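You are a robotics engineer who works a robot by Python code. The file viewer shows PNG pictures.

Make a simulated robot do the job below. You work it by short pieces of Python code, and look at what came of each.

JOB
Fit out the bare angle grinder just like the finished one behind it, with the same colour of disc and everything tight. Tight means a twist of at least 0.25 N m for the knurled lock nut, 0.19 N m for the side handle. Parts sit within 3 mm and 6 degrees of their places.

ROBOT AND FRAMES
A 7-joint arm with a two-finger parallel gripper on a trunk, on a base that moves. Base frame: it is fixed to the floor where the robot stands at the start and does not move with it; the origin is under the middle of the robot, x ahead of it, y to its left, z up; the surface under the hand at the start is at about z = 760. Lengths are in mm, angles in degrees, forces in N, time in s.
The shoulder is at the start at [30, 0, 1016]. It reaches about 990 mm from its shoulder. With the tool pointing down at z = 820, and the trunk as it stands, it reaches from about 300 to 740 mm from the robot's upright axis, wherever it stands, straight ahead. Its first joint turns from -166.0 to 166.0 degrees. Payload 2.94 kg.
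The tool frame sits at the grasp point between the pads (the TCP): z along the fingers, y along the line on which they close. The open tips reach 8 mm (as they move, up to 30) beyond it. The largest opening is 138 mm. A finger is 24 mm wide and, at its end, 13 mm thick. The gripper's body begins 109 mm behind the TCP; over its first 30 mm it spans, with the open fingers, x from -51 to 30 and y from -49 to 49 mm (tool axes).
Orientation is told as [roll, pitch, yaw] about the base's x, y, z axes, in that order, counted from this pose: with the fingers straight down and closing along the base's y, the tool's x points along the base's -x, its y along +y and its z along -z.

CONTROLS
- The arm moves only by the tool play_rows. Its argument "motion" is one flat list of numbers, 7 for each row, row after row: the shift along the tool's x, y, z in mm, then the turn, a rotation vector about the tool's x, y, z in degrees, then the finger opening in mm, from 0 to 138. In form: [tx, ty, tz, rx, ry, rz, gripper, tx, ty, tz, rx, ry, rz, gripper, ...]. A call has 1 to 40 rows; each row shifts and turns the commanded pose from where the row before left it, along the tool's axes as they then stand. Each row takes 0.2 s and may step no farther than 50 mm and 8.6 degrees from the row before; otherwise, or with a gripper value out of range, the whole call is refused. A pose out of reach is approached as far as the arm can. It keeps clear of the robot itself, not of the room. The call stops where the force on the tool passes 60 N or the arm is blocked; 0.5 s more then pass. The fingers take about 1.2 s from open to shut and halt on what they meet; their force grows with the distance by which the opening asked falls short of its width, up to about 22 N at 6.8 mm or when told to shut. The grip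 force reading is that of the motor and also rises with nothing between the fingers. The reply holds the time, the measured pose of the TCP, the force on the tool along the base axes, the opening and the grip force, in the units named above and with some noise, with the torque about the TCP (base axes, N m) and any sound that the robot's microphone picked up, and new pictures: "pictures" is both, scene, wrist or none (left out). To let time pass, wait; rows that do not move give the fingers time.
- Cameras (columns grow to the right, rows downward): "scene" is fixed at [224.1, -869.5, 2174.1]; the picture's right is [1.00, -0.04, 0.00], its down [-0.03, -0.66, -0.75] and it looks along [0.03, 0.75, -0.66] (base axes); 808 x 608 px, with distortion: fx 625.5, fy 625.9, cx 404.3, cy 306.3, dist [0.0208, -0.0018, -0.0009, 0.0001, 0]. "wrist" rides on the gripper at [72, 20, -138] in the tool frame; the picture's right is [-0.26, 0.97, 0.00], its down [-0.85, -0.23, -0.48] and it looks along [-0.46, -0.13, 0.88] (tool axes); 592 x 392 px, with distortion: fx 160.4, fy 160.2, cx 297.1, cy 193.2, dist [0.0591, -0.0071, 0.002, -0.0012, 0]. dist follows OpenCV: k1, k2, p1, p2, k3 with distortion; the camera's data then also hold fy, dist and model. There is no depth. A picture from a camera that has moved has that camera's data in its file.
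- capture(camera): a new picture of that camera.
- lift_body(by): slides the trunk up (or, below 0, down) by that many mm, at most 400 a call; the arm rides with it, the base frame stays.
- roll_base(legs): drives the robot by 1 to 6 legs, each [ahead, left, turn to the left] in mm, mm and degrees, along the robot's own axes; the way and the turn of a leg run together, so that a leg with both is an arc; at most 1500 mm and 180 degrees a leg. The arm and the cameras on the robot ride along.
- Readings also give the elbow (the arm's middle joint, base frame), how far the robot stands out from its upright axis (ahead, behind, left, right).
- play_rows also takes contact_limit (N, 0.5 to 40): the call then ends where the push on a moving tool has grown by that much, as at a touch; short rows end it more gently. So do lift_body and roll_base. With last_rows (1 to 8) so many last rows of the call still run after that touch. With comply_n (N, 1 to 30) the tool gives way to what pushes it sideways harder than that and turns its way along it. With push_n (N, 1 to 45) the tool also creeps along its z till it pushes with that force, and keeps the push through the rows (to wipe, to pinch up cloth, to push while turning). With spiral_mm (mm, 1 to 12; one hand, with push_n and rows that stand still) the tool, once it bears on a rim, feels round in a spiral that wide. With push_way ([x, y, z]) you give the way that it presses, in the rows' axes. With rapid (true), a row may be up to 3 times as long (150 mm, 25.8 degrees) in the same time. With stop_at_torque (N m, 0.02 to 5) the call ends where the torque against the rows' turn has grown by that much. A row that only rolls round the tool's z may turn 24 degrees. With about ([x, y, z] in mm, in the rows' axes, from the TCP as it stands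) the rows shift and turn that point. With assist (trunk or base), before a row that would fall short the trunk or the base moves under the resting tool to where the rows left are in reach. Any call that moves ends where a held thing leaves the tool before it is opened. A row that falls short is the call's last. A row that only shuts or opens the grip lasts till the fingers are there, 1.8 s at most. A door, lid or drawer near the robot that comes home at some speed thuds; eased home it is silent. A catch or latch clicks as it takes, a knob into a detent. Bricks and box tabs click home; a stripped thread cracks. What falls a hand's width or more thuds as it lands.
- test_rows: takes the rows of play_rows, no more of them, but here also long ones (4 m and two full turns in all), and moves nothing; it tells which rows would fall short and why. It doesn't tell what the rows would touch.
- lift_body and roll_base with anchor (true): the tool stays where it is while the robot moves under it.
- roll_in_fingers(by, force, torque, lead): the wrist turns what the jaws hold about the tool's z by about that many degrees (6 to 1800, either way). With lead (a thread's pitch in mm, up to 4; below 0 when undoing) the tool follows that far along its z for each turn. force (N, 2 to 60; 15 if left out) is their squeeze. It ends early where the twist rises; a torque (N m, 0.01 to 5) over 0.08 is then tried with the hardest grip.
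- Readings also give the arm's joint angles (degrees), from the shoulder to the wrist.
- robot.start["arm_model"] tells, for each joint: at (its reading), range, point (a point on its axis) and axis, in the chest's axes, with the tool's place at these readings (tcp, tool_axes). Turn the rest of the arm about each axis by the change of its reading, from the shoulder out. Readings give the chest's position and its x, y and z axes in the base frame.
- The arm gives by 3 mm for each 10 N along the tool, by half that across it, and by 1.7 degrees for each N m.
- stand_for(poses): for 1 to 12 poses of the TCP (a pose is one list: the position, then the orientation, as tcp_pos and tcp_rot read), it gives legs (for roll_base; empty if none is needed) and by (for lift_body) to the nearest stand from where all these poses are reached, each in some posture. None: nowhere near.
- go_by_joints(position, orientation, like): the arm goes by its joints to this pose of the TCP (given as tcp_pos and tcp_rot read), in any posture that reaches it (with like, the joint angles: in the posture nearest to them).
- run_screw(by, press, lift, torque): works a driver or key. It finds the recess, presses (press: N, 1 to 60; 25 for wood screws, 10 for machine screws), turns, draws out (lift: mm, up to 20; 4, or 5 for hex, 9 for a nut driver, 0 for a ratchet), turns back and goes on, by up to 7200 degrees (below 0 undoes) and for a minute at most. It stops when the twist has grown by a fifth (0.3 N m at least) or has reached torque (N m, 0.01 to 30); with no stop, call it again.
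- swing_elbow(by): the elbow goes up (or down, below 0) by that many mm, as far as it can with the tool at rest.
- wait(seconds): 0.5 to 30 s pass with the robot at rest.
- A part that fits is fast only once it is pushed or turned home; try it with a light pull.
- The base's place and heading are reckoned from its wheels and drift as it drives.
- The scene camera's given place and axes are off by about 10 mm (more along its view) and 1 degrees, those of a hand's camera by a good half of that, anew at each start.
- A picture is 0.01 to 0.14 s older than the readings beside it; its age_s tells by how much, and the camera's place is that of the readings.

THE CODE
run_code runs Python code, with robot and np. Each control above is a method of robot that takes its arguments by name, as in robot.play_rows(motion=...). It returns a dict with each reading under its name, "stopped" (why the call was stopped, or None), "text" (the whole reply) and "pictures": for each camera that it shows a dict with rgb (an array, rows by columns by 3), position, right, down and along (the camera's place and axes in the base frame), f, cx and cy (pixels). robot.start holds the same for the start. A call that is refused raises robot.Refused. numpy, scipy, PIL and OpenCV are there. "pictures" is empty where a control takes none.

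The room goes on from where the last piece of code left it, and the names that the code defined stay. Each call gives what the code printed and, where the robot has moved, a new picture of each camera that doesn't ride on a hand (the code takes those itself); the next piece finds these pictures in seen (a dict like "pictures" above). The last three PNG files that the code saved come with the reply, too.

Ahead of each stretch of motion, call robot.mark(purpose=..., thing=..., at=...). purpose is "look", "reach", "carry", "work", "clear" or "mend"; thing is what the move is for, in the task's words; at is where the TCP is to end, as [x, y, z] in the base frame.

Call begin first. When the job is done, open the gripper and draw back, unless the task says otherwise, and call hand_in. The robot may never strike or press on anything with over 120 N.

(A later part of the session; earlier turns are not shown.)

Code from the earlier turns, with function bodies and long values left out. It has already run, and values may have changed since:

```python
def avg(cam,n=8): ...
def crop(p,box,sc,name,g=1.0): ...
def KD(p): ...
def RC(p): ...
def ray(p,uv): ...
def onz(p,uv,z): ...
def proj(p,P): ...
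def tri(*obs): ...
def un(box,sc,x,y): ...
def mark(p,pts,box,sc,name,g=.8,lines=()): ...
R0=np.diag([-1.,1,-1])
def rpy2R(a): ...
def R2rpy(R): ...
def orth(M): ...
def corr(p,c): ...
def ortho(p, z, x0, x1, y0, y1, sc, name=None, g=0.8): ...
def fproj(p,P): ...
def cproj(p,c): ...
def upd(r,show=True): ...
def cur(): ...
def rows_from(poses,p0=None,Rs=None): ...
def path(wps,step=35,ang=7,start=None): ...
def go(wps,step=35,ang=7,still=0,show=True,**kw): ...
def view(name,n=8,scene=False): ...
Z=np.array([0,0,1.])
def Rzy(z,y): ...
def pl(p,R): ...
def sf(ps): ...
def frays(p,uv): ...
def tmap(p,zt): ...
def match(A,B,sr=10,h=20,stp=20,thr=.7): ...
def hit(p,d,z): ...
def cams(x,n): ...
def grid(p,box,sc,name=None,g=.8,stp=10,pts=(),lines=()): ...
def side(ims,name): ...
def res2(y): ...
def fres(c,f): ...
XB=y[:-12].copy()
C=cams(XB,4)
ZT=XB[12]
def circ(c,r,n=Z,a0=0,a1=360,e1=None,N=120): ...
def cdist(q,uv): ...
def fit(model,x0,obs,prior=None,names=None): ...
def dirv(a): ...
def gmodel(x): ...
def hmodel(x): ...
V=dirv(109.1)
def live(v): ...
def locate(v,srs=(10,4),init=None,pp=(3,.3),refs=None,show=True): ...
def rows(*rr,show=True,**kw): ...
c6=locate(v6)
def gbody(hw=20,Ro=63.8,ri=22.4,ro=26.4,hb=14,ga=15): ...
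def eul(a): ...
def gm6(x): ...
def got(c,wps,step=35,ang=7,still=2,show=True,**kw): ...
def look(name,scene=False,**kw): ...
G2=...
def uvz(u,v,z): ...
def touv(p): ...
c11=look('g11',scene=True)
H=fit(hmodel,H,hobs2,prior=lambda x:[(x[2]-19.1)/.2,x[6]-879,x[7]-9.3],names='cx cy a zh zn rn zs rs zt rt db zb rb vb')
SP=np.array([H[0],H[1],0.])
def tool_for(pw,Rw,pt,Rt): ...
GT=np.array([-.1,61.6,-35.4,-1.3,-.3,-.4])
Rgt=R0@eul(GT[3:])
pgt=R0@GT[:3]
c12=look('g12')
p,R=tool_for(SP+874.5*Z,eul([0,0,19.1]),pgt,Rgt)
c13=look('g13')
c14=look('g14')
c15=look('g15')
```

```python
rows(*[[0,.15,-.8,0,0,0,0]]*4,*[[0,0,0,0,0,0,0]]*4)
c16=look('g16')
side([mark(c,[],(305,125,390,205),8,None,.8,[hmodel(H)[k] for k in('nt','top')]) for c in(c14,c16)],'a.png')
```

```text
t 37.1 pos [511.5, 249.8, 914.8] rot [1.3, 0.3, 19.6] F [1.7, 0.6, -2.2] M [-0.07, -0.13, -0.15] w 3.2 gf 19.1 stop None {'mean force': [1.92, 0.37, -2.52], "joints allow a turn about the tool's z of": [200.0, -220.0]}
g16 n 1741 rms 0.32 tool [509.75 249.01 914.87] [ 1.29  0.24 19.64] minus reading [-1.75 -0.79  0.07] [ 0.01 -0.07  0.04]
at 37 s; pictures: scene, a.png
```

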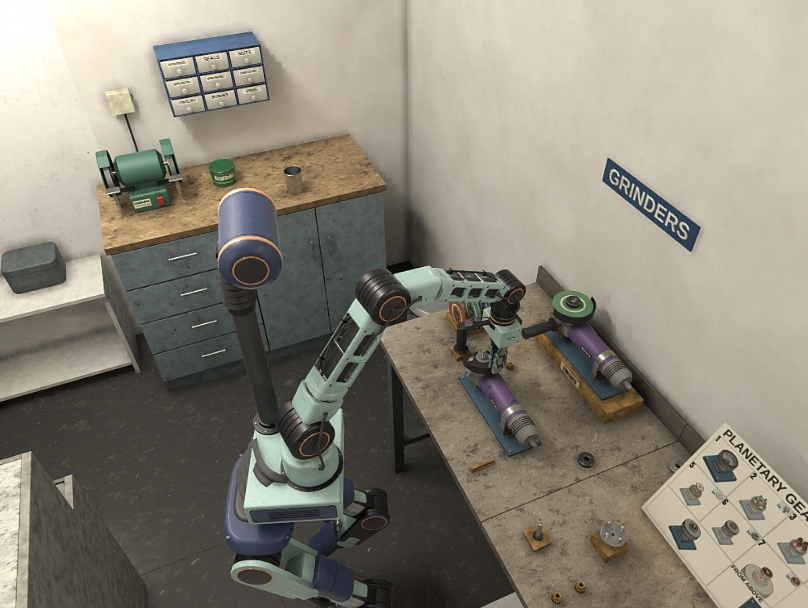

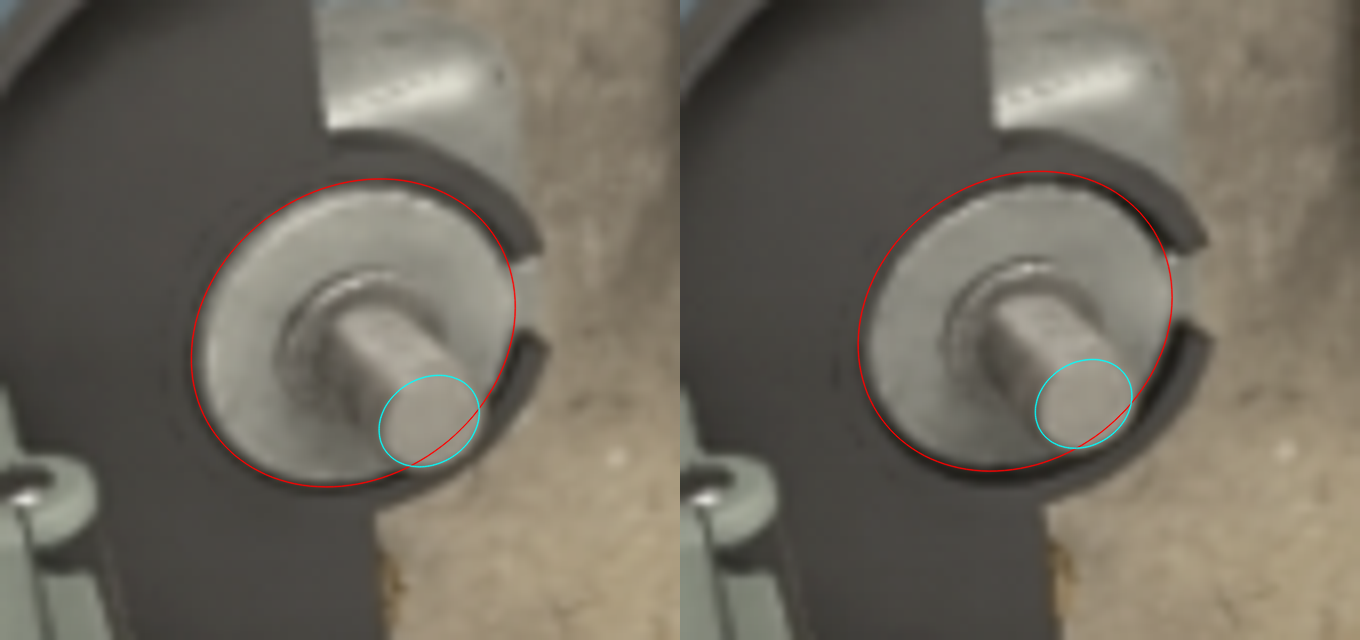

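```python
p1,R=tool_for(SP+895*Z,eul([0,0,19.1]),pgt,Rgt); p2,_=tool_for(SP+876*Z,eul([0,0,19.1]),pgt,Rgt)
robot.mark(purpose='work',thing='guard',at=list(p2))
got(c16,[(p1,R,0)],step=4,still=2)
c17=look('g17'); print(touv(c17['tp']+c17['tR']@pgt-SP))
r=got(c17,[(p2,R,0)],step=2.5,still=0,contact_limit=5)
if r['stopped'] is None:
    r=rows(*[[0,0,0,0,0,0,0]]*8,push_n=18); print(r['text'])
c18=look('g18')
side([mark(c,[],(305,125,390,205),8,None,.8,[hmodel(H)[k] for k in('nt','top')]) for c in(c17,c18)],'a.png')
```

```text
t 38.6 pos [510.7, 249.9, 928.8] rot [1.4, 0.4, 20.0] F [-0.5, 0.0, -1.6] M [-0.03, -0.04, 0.0] w 3.2 gf 19.3 stop None {'mean force': [0.05, 0.33, -2.05], "joints allow a turn about the tool's z of": [200.0, -220.0]}
g17 n 1800 rms 0.32 tool [508.72 247.89 928.76] [ 1.37  0.41 19.92] minus reading [-1.98 -2.01 -0.04] [-0.04  0.   -0.08]
[ -1.71  -0.52 894.85]
t 40.7 pos [511.7, 250.5, 911.1] rot [1.3, 0.4, 19.3] F [0.0, 0.8, -1.4] M [-0.05, 0.0, 0.0] w 3.2 gf 19.5 stop None {"joints allow a turn about the tool's z of": [200.0, -220.0]}
t 42.5 pos [512.8, 249.0, 905.2] rot [1.9, 0.2, 19.5] F [0.4, -4.0, 13.6] M [0.19, 0.15, 0.21] w 4.2 gf 20.0 stop None {'mean force': [-0.63, -2.69, 11.84], "joints allow a turn about the tool's z of": [200.0, -220.0]}
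time: 42.5
tcp_pos: [512.8, 249.0, 905.2]
tcp_rot: [1.9, 0.2, 19.5]
force: [0.4, -4.0, 13.6]
mean force: [-0.63, -2.69, 11.84]
torque: [0.19, 0.15, 0.21]
grip_width: 4.2
gripper_force: 20.0
joint angles: [-27.3, 31.4, -1.3, 85.7, 2.8, 62.8, 5.4]
elbow: [220.4, 98.2, 1307.1]
joints allow a turn about the tool's z of: [200.0, -220.0]
trunk travel left (down, up): [-236.0, 217.0]
robot x, y, heading: [-0.6, 2.2, -0.3]
stands out: [568.0, 283.0, 300.0, 283.0]
chest position: [-0.3, 0.1, 1015.3]
chest axes: [[1.0, -0.0001, 0.0012], [0.0001, 1.0, 0.0011], [-0.0012, -0.0011, 1.0]]
g18 n 1642 rms 0.32 tool [511.2  247.09 905.67] [ 1.9   0.02 19.52] minus reading [-1.6  -1.91  0.47] [ 0.06 -0.17  0.02]
at 43 s; pictures: scene, a.png
```

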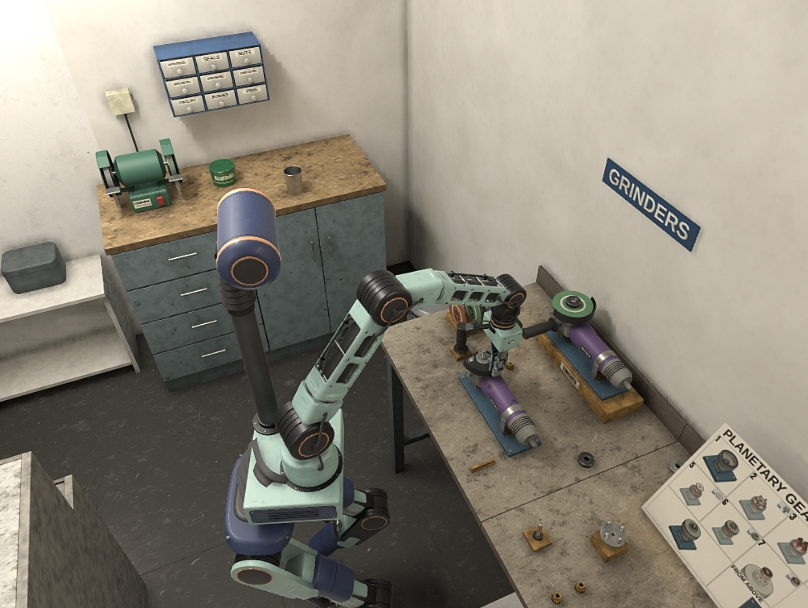

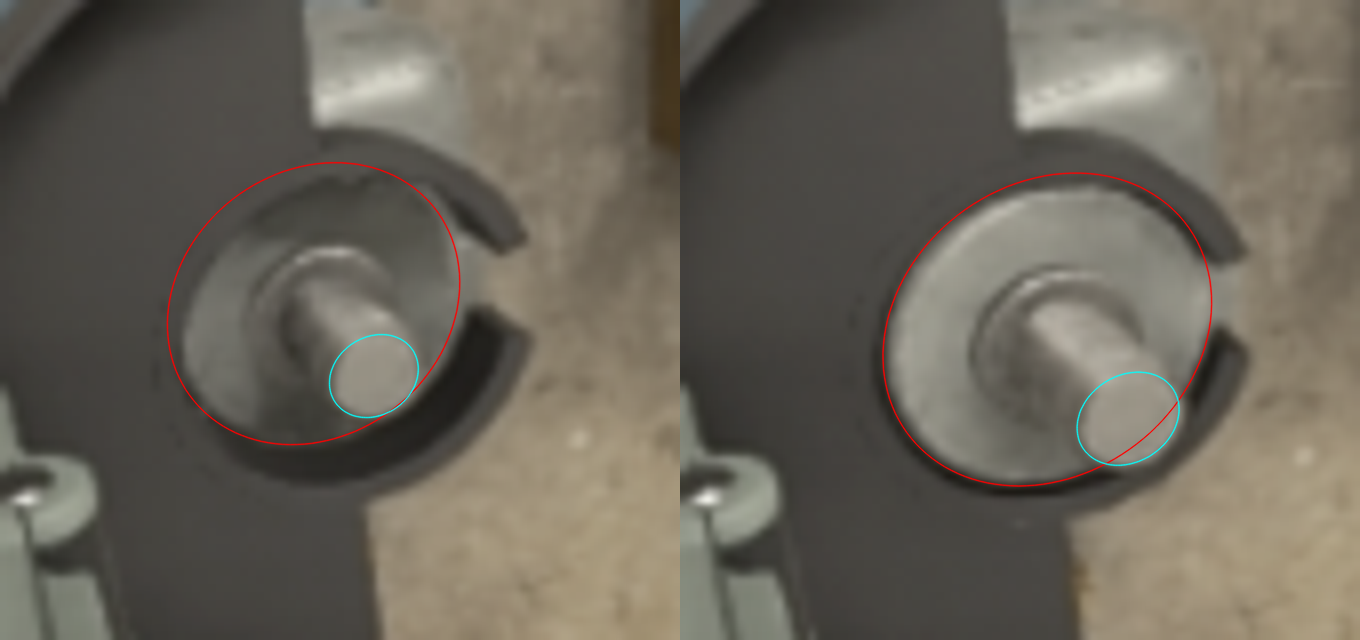

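```python
def ztip(w): return 30-(109-np.sqrt(109**2-(w/2-3)**2))
d=dirv(109.1-35); RD=rpy2R([0,0,19.1-35]); tD=SP-18.7*d+(867.5+ztip(91))*Z
robot.mark(purpose='work',thing='guard',at=list(tD))
rows(*[[.15,0,-2.5,0,0,0,0]]*4,[0,0,0,0,0,0,0],[0,0,0,0,0,0,22])
c19=look('g19')
p=c19['tp']
got(c19,[(p+30*Z+3*V,rpy2R([.5,0,15]),60),(tD+46*Z,RD,106),(tD+16*Z,RD,106)],step=14,ang=6,still=3)
c20=look('g20',scene=True)
GS=np.r_[SP[:2],876,0,0,19.1,G2[6:]]
mark(c19,[],(270,90,400,240),7,'a.png',.7,list(gm6(GS).values())); mark(c20,[],(200,80,400,270),5,'b.png',.7,list(gm6(GS).values()));
```

```text
t 44.0 pos [512.0, 251.2, 906.7] rot [1.5, 0.0, 19.3] F [-0.3, 0.4, 0.5] M [-0.01, 0.06, 0.01] w 22.3 gf 0.1 stop None {'mean force': [0.58, -0.42, 0.14], "joints allow a turn about the tool's z of": [200.0, -220.0]}
g19 n 1615 rms 0.32 tool [509.95 249.42 907.03] [ 1.53  0.04 19.35] minus reading [-2.05 -1.78  0.33] [0.01 0.05 0.05]
t 46.9 pos [485.1, 291.1, 906.2] rot [-0.4, 0.0, -15.8] F [-0.2, 1.2, 0.8] M [0.02, 0.0, -0.01] w 106.2 gf 0.1 stop None {'mean force': [0.01, -0.12, -0.14], "joints allow a turn about the tool's z of": [160.0, -260.0]}
g20 n 1307 rms 0.27 tool [483.52 288.54 905.54] [ -0.3   -0.19 -15.89] minus reading [-1.58 -2.56 -0.66] [ 0.04 -0.21 -0.09]
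at 47 s; pictures: scene, a.png, b.png
```

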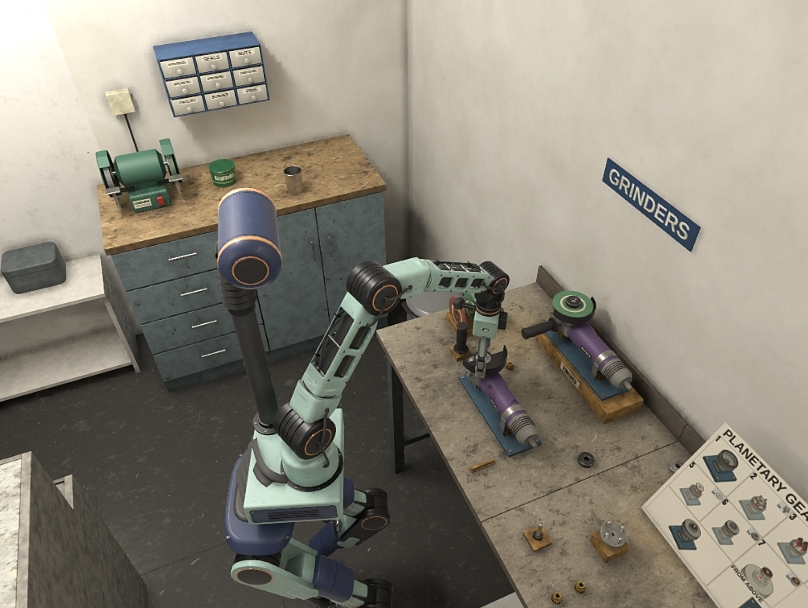

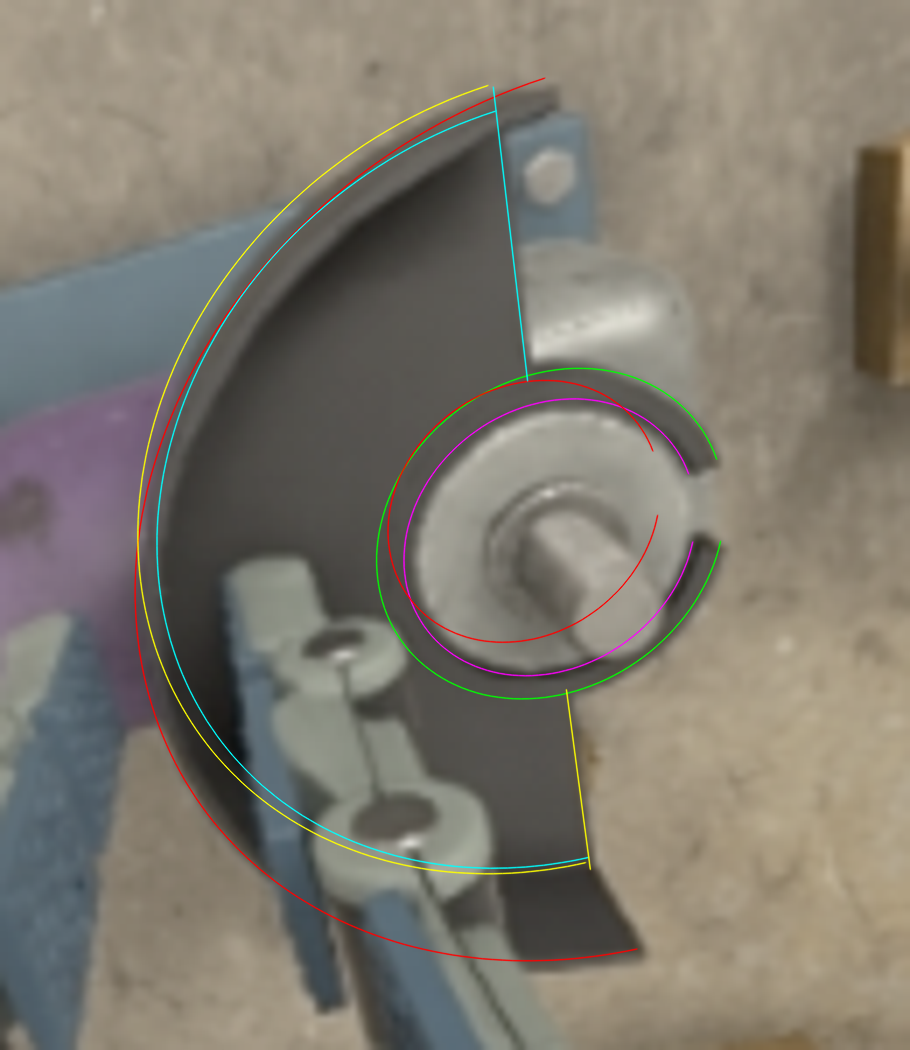

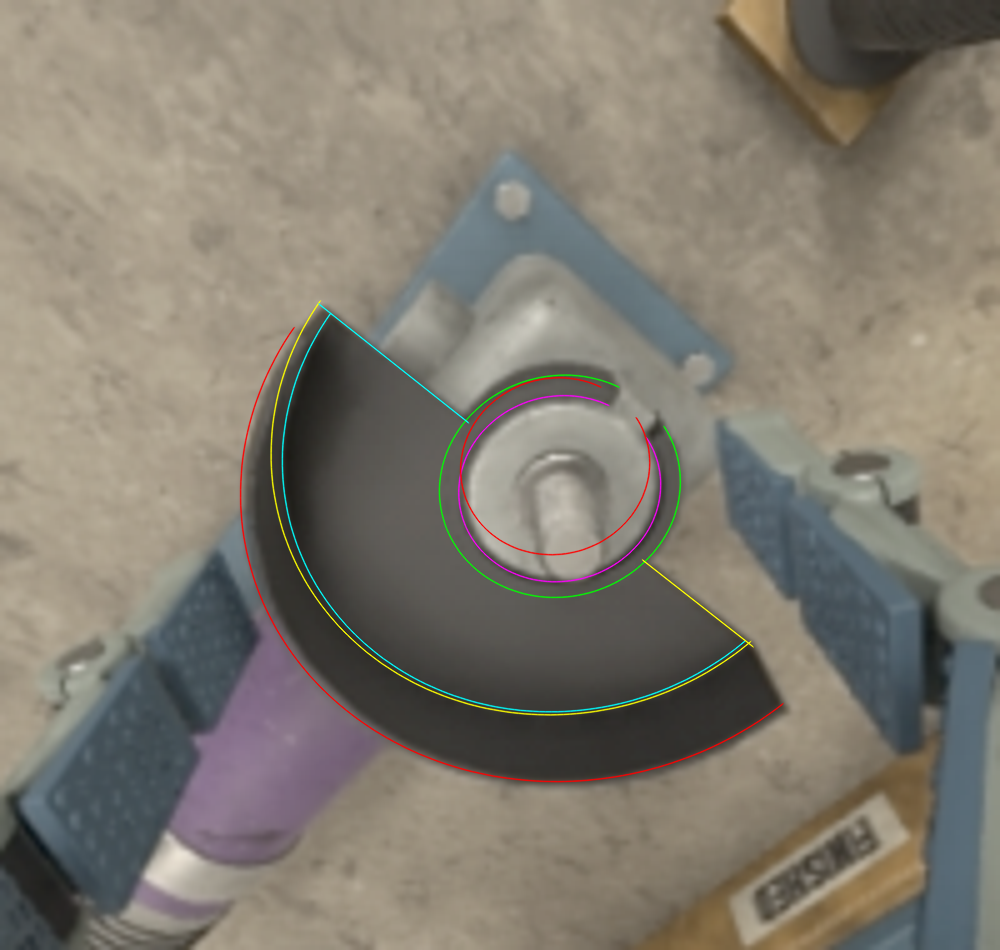

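```python
got(c20,[(tD+.5*d+.5*Z,RD,106)],step=8,still=1)
rows([0,0,0,0,0,0,0],[0,0,0,0,0,0,0],[0,0,0,0,0,0,0])
c21=look('g21')
r=rows(*[[0,0,0,0,0,0,0]]*8,push_n=24)
c22=look('g22')
side([mark(c,[],(220,90,400,270),4,None,.7,list(gm6(GS).values())) for c in (c21,c22)],'a.png')
```

```text
t 48.0 pos [485.4, 292.9, 888.4] rot [0.1, -0.1, -15.9] F [0.6, 0.5, 0.2] M [-0.01, 0.01, 0.02] w 106.2 gf 0.1 stop None {"joints allow a turn about the tool's z of": [160.0, -260.0]}
t 49.2 pos [485.3, 293.4, 888.5] rot [0.0, -0.1, -16.0] F [0.8, -0.4, -0.5] M [-0.02, -0.01, 0.01] w 90.1 gf 21.7 stop None {'mean force': [0.18, -0.09, 0.09], "joints allow a turn about the tool's z of": [160.0, -260.0]}
g21 n 1225 rms 0.27 tool [483.54 290.35 889.29] [  0.03  -0.01 -15.91] minus reading [-1.76 -3.05  0.79] [0.05 0.08 0.09]
t 51.0 pos [485.4, 291.4, 883.5] rot [1.4, -0.3, -16.0] F [-5.5, -4.6, 24.7] M [0.53, -0.12, -0.01] w 90.0 gf 21.4 stop None {'mean force': [-3.33, -2.87, 17.08], "joints allow a turn about the tool's z of": [160.0, -260.0], 'heard': 'snap'}
g22 n 1198 rms 0.29 tool [483.63 289.66 883.95] [  1.35  -0.3  -15.96] minus reading [-1.77 -1.74  0.45] [-0.05  0.01  0.04]
at 51 s; pictures: scene, a.png
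```

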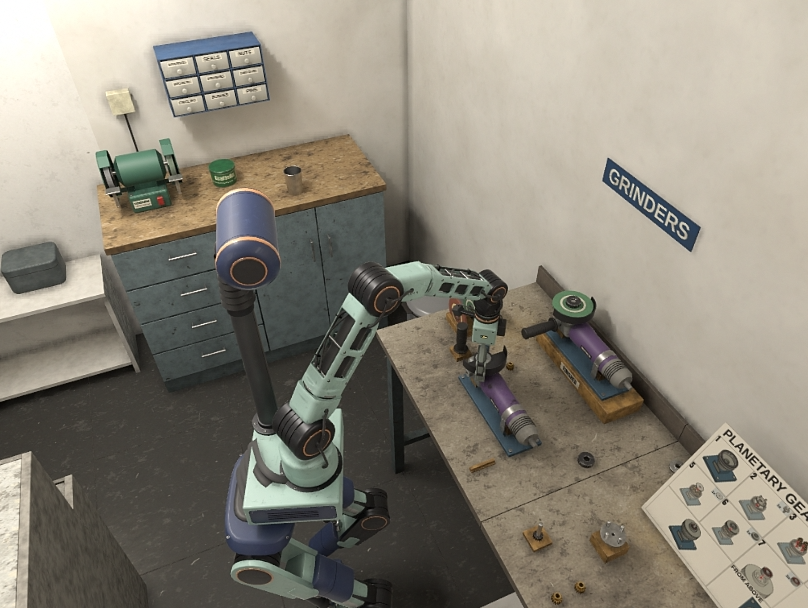

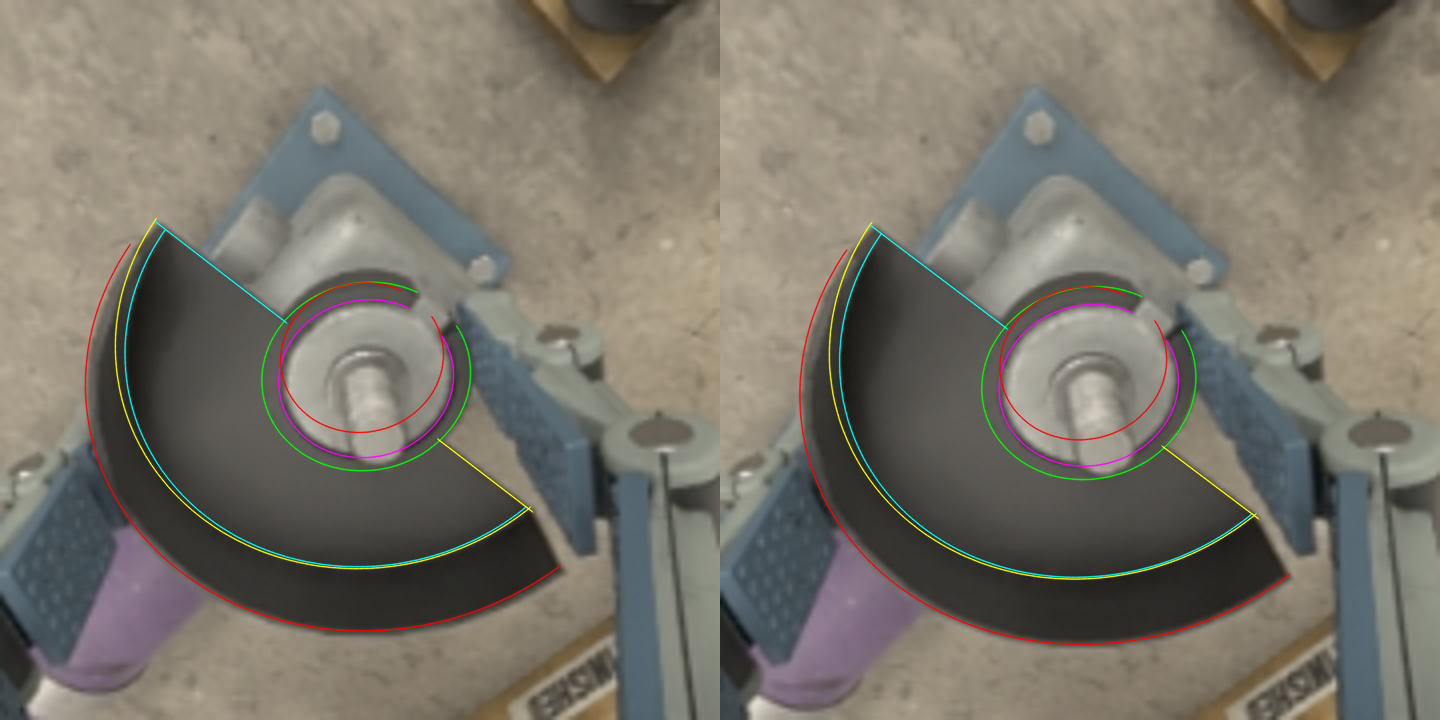

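```python
rows(*[[0,0,-2.4,0,0,0,0]]*5,*[[0,0,0,0,0,0,0]]*4)
c23=look('g23')
mark(c23,[],(220,90,400,270),5,'a.png',.7,list(gm6(GS).values()));
```

```text
t 52.9 pos [485.5, 291.4, 883.5] rot [1.5, -0.1, -16.0] F [-1.5, -3.0, 0.2] M [0.64, -0.19, -0.02] w 90.0 gf 21.1 stop None {'mean force': [-1.46, -2.55, 0.04], "joints allow a turn about the tool's z of": [160.0, -260.0]}
g23 n 1202 rms 0.28 tool [483.72 289.67 883.98] [  1.35  -0.04 -16.  ] minus reading [-1.78 -1.73  0.48] [-0.13  0.1   0.  ]
at 53 s; pictures: scene, a.png
```

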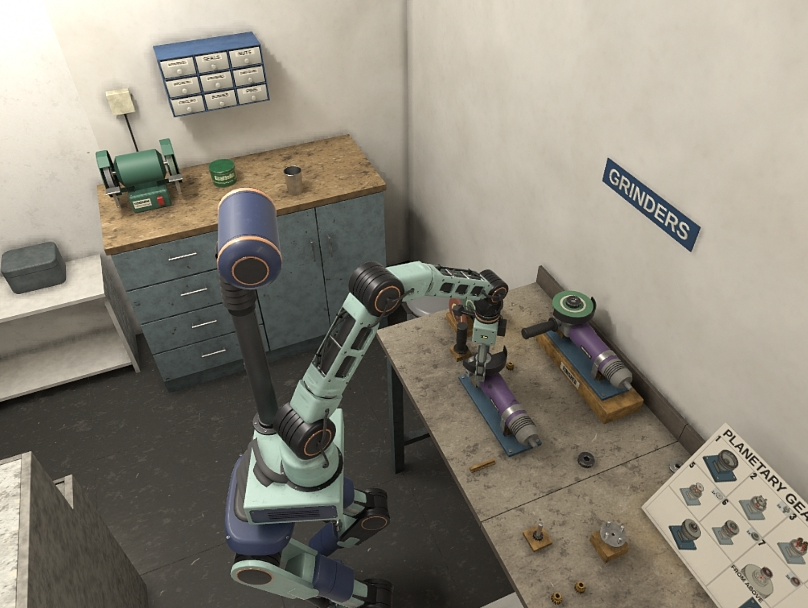

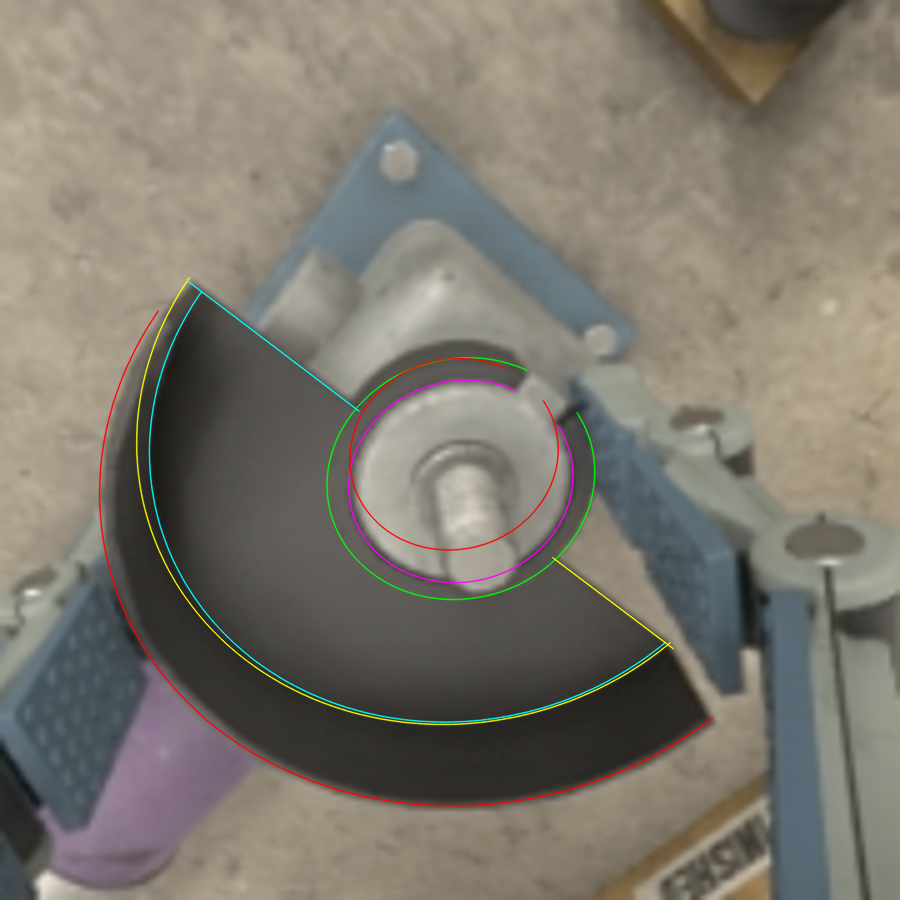

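```python
rows(*[[0,0,-1,0,0,0,0]]*3,*[[0,0,0,0,0,0,0]]*4)
c24=look('g24')
# flange and poster, from the pictures already taken
print(tri((C[0],un((650,430),8,620-400,288)),(C[3],un((250,245),8,152,527))))
crop(C[2],(235,285,295,325),14,'a.png',.8); crop(C[3],(240,285,300,325),14,'b.png',.8); crop(c20['S'],(655,450,695,485),22,'c.png',.9)
```

```text
t 54.4 pos [486.1, 292.2, 885.6] rot [0.3, 0.1, -16.0] F [1.1, 0.2, -0.1] M [0.03, 0.06, 0.0] w 90.0 gf 20.9 stop None {'mean force': [-0.17, -0.25, -0.08], "joints allow a turn about the tool's z of": [160.0, -260.0], 'heard': 'pop'}
g24 n 1195 rms 0.28 tool [483.88 289.93 886.53] [  0.27   0.03 -15.96] minus reading [-2.22 -2.27  0.93] [-0.05 -0.06  0.04]
(array([943.92,  -0.51, 767.4 ]), [array([-0.25,  0.69]), array([0.34, 0.56])])
at 54 s; pictures: scene, a.png, b.png, c.png
```

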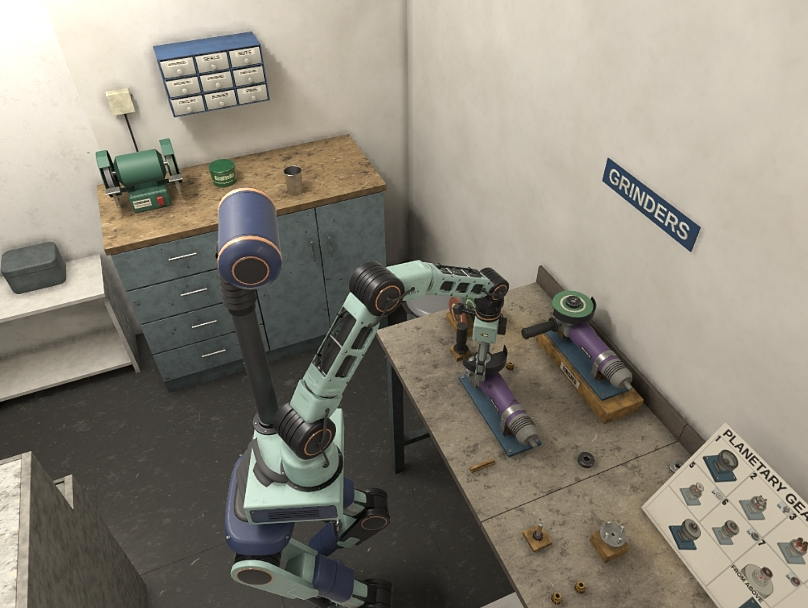

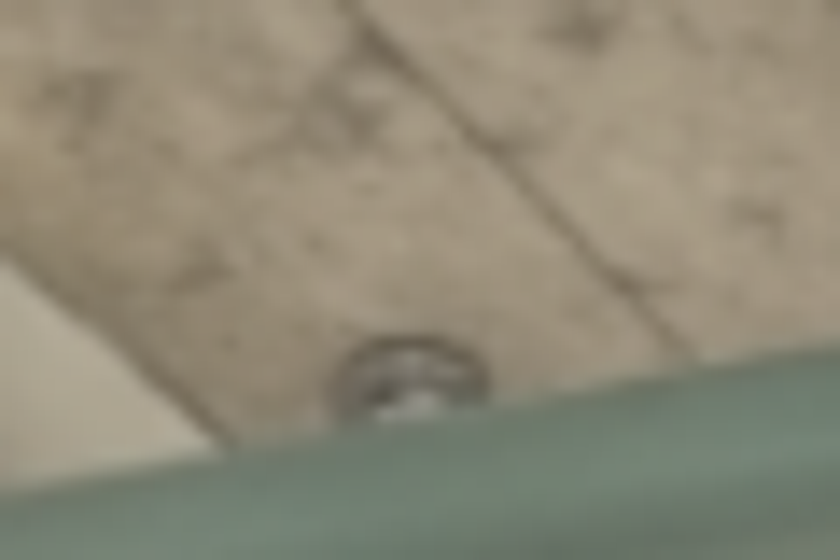

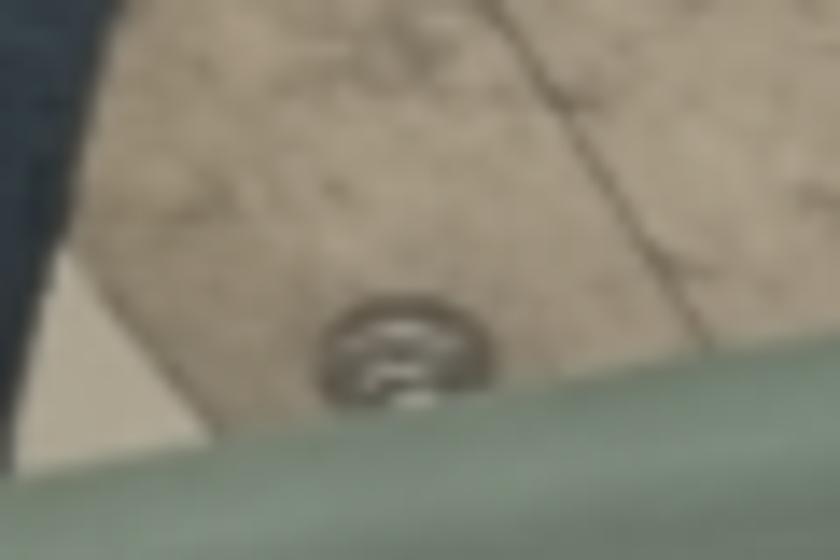

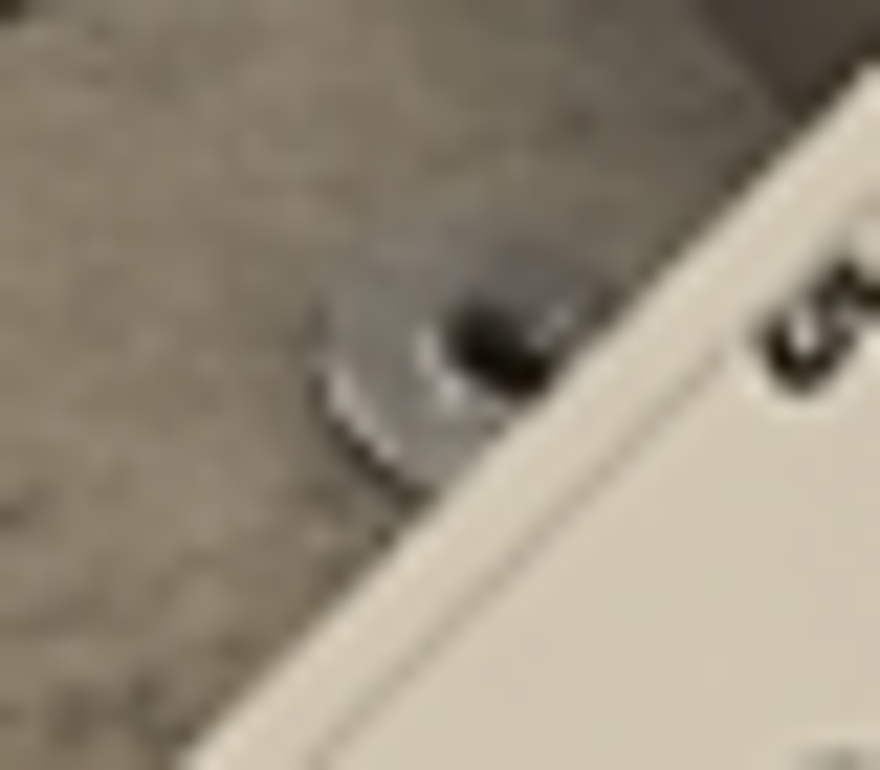

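```python
robot.mark(purpose='work',thing='guard',at=list(tD))
rows([0,0,0,0,0,0,98])
tD2=tD+.4*d+1*Z
got(c24,[(tD2,RD,98)],step=3,still=1)
rows([0,0,0,0,0,0,0],[0,0,0,0,0,0,0])
c25=look('g25')
got(c25,[(tD2+19*Z,RD,0)],step=5,still=3)
c26=look('g26'); print(tD2)
side([mark(c,[],(220,90,400,270),4,None,.7,list(gm6(GS).values())) for c in (c25,c26)],'a.png')
```

```text
t 55.0 pos [486.2, 292.2, 885.8] rot [0.3, 0.1, -16.0] F [-0.1, -0.1, 0.2] M [-0.01, -0.01, -0.01] w 97.5 gf 0.2 stop None {'mean force': [0.01, -0.07, -0.75], "joints allow a turn about the tool's z of": [160.0, -260.0]}
t 56.0 pos [484.4, 293.0, 890.7] rot [-0.1, -0.1, -16.1] F [0.2, -0.3, -0.6] M [0.0, -0.03, 0.0] w 97.5 gf 0.2 stop None {"joints allow a turn about the tool's z of": [160.0, -260.0]}
t 56.9 pos [484.4, 293.0, 890.7] rot [0.0, -0.1, -16.1] F [1.2, 1.0, 0.1] M [0.04, 0.01, -0.01] w 90.3 gf 21.7 stop None {'mean force': [-0.21, -0.29, 0.1], "joints allow a turn about the tool's z of": [160.0, -260.0]}
g25 n 1231 rms 0.28 tool [482.88 290.01 890.44] [ -0.15  -0.12 -15.95] minus reading [-1.52 -2.99 -0.26] [-0.15  0.02  0.15]
t 58.6 pos [485.3, 291.9, 908.2] rot [-0.1, 0.0, -16.1] F [0.0, 0.6, -2.6] M [0.02, 0.06, 0.0] w 90.3 gf 21.8 stop None {'mean force': [0.03, -0.11, -1.51], "joints allow a turn about the tool's z of": [160.0, -260.0]}
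g26 n 1320 rms 0.3 tool [483.93 289.95 907.63] [ -0.17  -0.05 -15.94] minus reading [-1.37 -1.95 -0.57] [-0.08 -0.03  0.16]
[483.55 289.92 889.87]
at 59 s; pictures: scene, a.png
```

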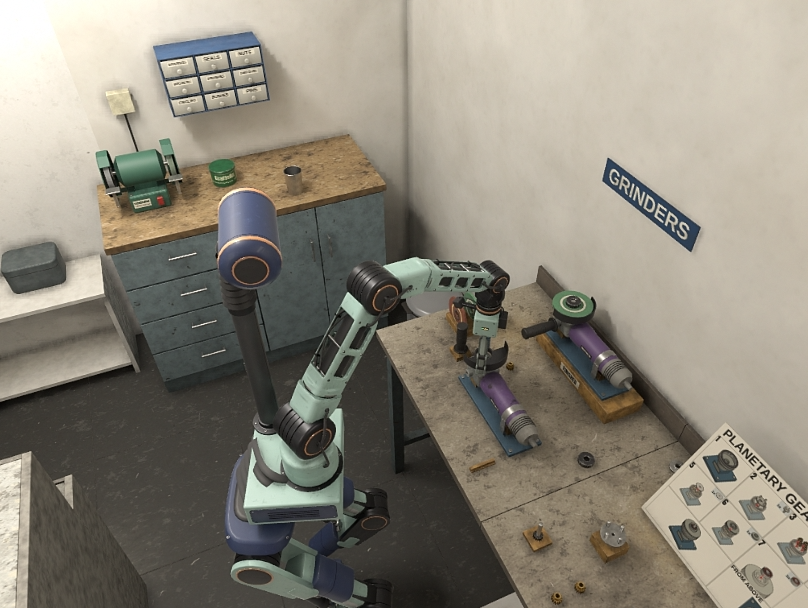

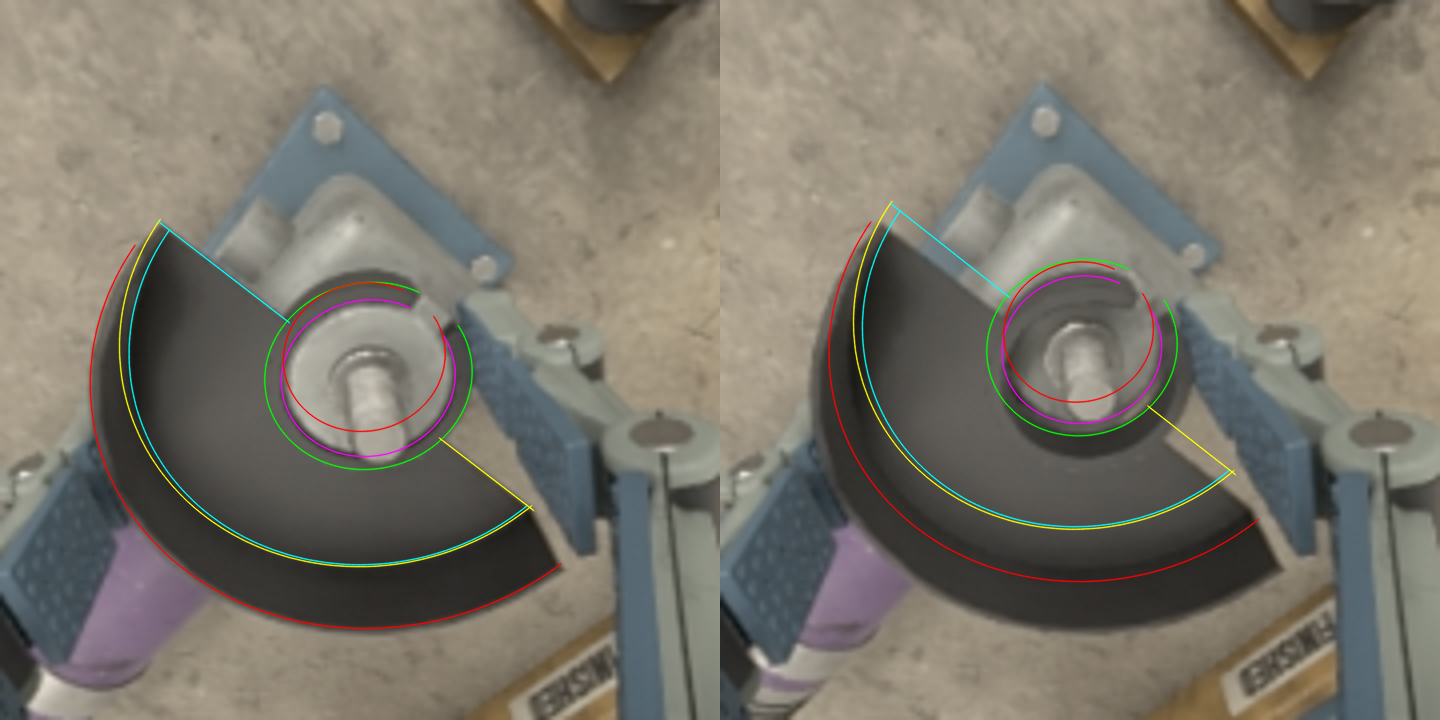

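```python
r=got(c26,[(c25['tp']+[.3,0,-1.5],c25['tR'],0)],step=2.5,still=0,contact_limit=6)
depth=0
if r['stopped'] is None or r['tcp_pos'][2]<892:
    for i in range(7):
        r=rows([0,0,.8,0,0,0,0],[0,0,.8,0,0,0,0]); depth+=1.6
        if 'heard' in r or r['force'][2]>22 or r['tcp_pos'][2]<885.5: break
c27=look('g27'); print(depth)
mark(c27,[],(220,90,400,270),5,'a.png',.7,list(gm6(GS).values()));
```

```text
t 60.6 pos [485.1, 292.9, 890.3] rot [-0.1, -0.2, -16.0] F [-0.1, 0.1, 0.6] M [0.03, -0.06, 0.02] w 90.3 gf 21.3 stop None {"joints allow a turn about the tool's z of": [160.0, -260.0]}
t 61.1 pos [484.9, 292.5, 888.3] rot [-0.2, -0.2, -16.0] F [-0.4, -0.4, 2.3] M [0.09, 0.02, 0.02] w 90.3 gf 21.6 stop None {"joints allow a turn about the tool's z of": [160.0, -260.0]}
t 61.6 pos [483.6, 292.1, 888.9] rot [-0.2, -0.2, -16.0] F [-1.1, -0.8, 5.4] M [0.3, -0.11, 0.03] w 90.3 gf 21.5 stop None {"joints allow a turn about the tool's z of": [160.0, -260.0], 'heard': 'snap'}
g27 n 1233 rms 0.27 tool [482.84 290.15 889.36] [ -0.13  -0.2  -15.97] minus reading [-0.76 -1.95  0.46] [ 0.07 -0.02  0.03]
3.2
at 62 s; pictures: scene, a.png
```

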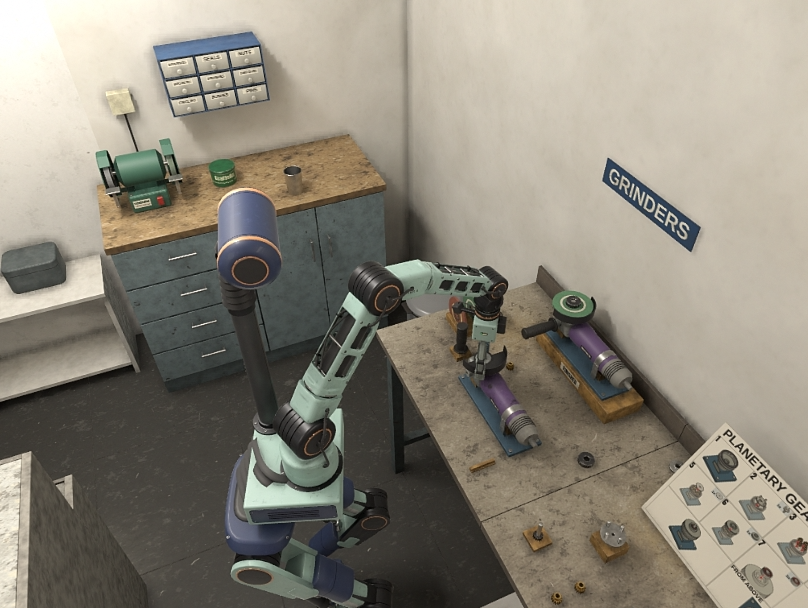

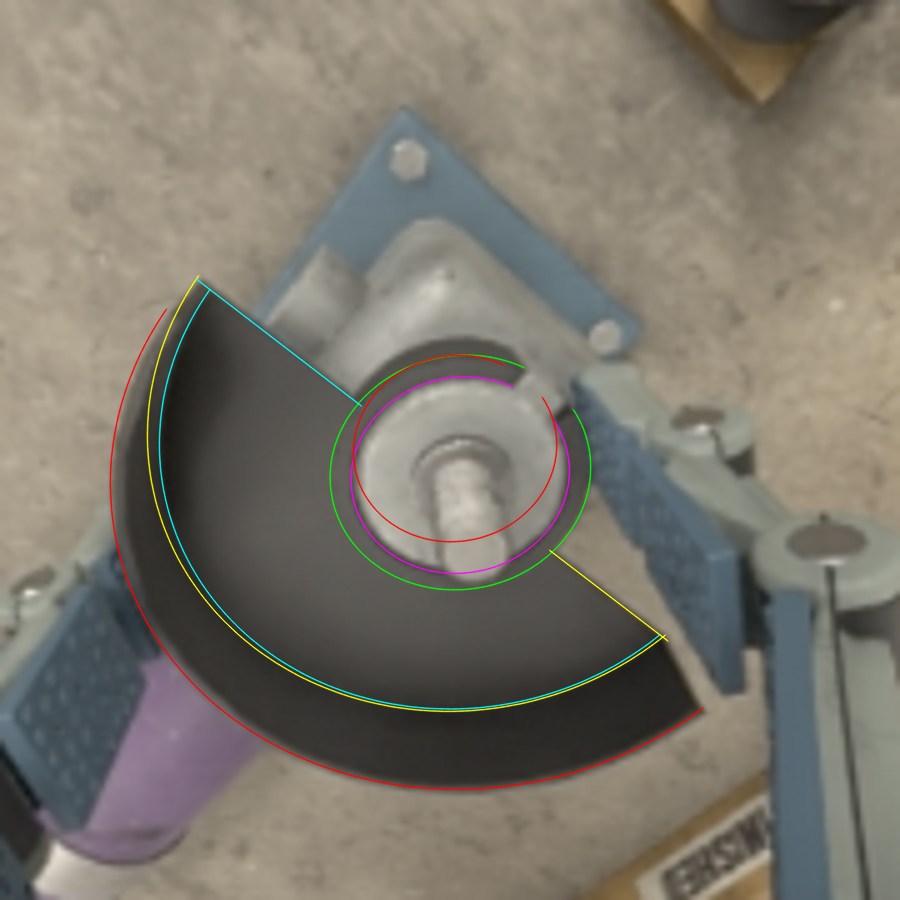

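```python
r=rows(*[[0,0,-1,0,0,0,0]]*4,*[[0,0,0,0,0,0,0]]*2)
for i in range(7):
    r=rows([0,0,-.8,0,0,0,0],*[[0,0,0,0,0,0,0]]*3)
    if 'heard' in r or r['mean force'][2]<-4.5: break
c28=look('g28')
```

```text
t 62.9 pos [483.7, 292.1, 888.9] rot [0.0, 0.1, -16.0] F [-3.7, -0.8, -2.6] M [0.66, -0.13, 0.11] w 90.3 gf 21.1 stop None {'mean force': [-3.03, -0.23, -1.68], "joints allow a turn about the tool's z of": [160.0, -260.0]}
t 63.8 pos [483.8, 292.0, 889.0] rot [-0.1, 0.4, -16.0] F [-2.3, 0.7, -4.5] M [-0.04, 0.11, 0.07] w 90.3 gf 22.0 stop None {'mean force': [-3.01, -0.29, -4.17], "joints allow a turn about the tool's z of": [160.0, -260.0]}
t 64.7 pos [483.8, 292.0, 889.0] rot [0.0, 0.4, -16.0] F [-1.7, -0.6, -7.0] M [-0.01, 0.09, -0.11] w 90.3 gf 21.6 stop None {'mean force': [-1.14, 0.29, -7.41], "joints allow a turn about the tool's z of": [160.0, -260.0]}
g28 n 1214 rms 0.28 tool [483.   290.09 889.45] [ -0.05   0.28 -16.02] minus reading [-0.8  -1.91  0.45] [-0.08 -0.1  -0.02]
at 65 s; pictures: scene
```

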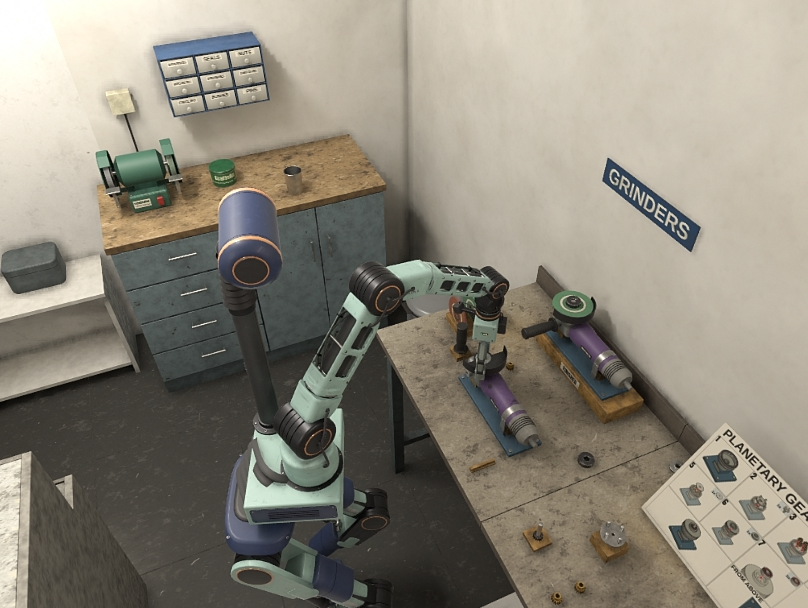

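```python
sN=corr(avg('scene',8),XB[:6])
crop(sN,(200,300,560,608),3,'a.png',.55); crop(sN,(600,380,808,608),4.5,'b.png',.9)
print('floor/white edge',[touv(onz(C[1],(x/2,y/2),0)) for x,y in[(512,296),(200,0)]],[touv(onz(C[3],(x/2,y/2),0)) for x,y in[(543,218),(490,70)]])
print('scene patch',[touv(onz(sN,q,0)) for q in[(478,607),(512,593)]])
print('leg foot',touv(onz(sN,(399,472),0)),'table corner',touv(onz(sN,(376,331),ZT)),touv(onz(sN,(483,522),ZT)),touv(onz(sN,(677,441),ZT)),touv(onz(sN,(535,283),ZT)))
print('flange',touv(np.array([944,-.5,765])),'nut',touv(np.array([719.4,33.8,772])))
crop(c6,(0,230,260,392),4.5,'c.png',.9)
```

```text
floor/white edge [array([ 395.89, -176.51,    0.  ]), array([-454.61, -306.89,    0.  ])] [array([ 332.84, -178.87,    0.  ]), array([  15.14, -172.86,    0.  ])]
scene patch [array([ 455.23, -171.79,    0.  ]), array([ 582.29, -175.55,    0.  ])]
leg foot [406.9  405.75   0.  ] table corner [361.85 451.49 762.39] [ 369.52 -251.73  762.39] [ 947.76 -246.17  762.39] [941.39 453.5  762.39]
flange [ 891.87 -309.37  765.  ] nut [ 690.86 -203.46  772.  ]
at 65 s; pictures: a.png, b.png, c.png
```

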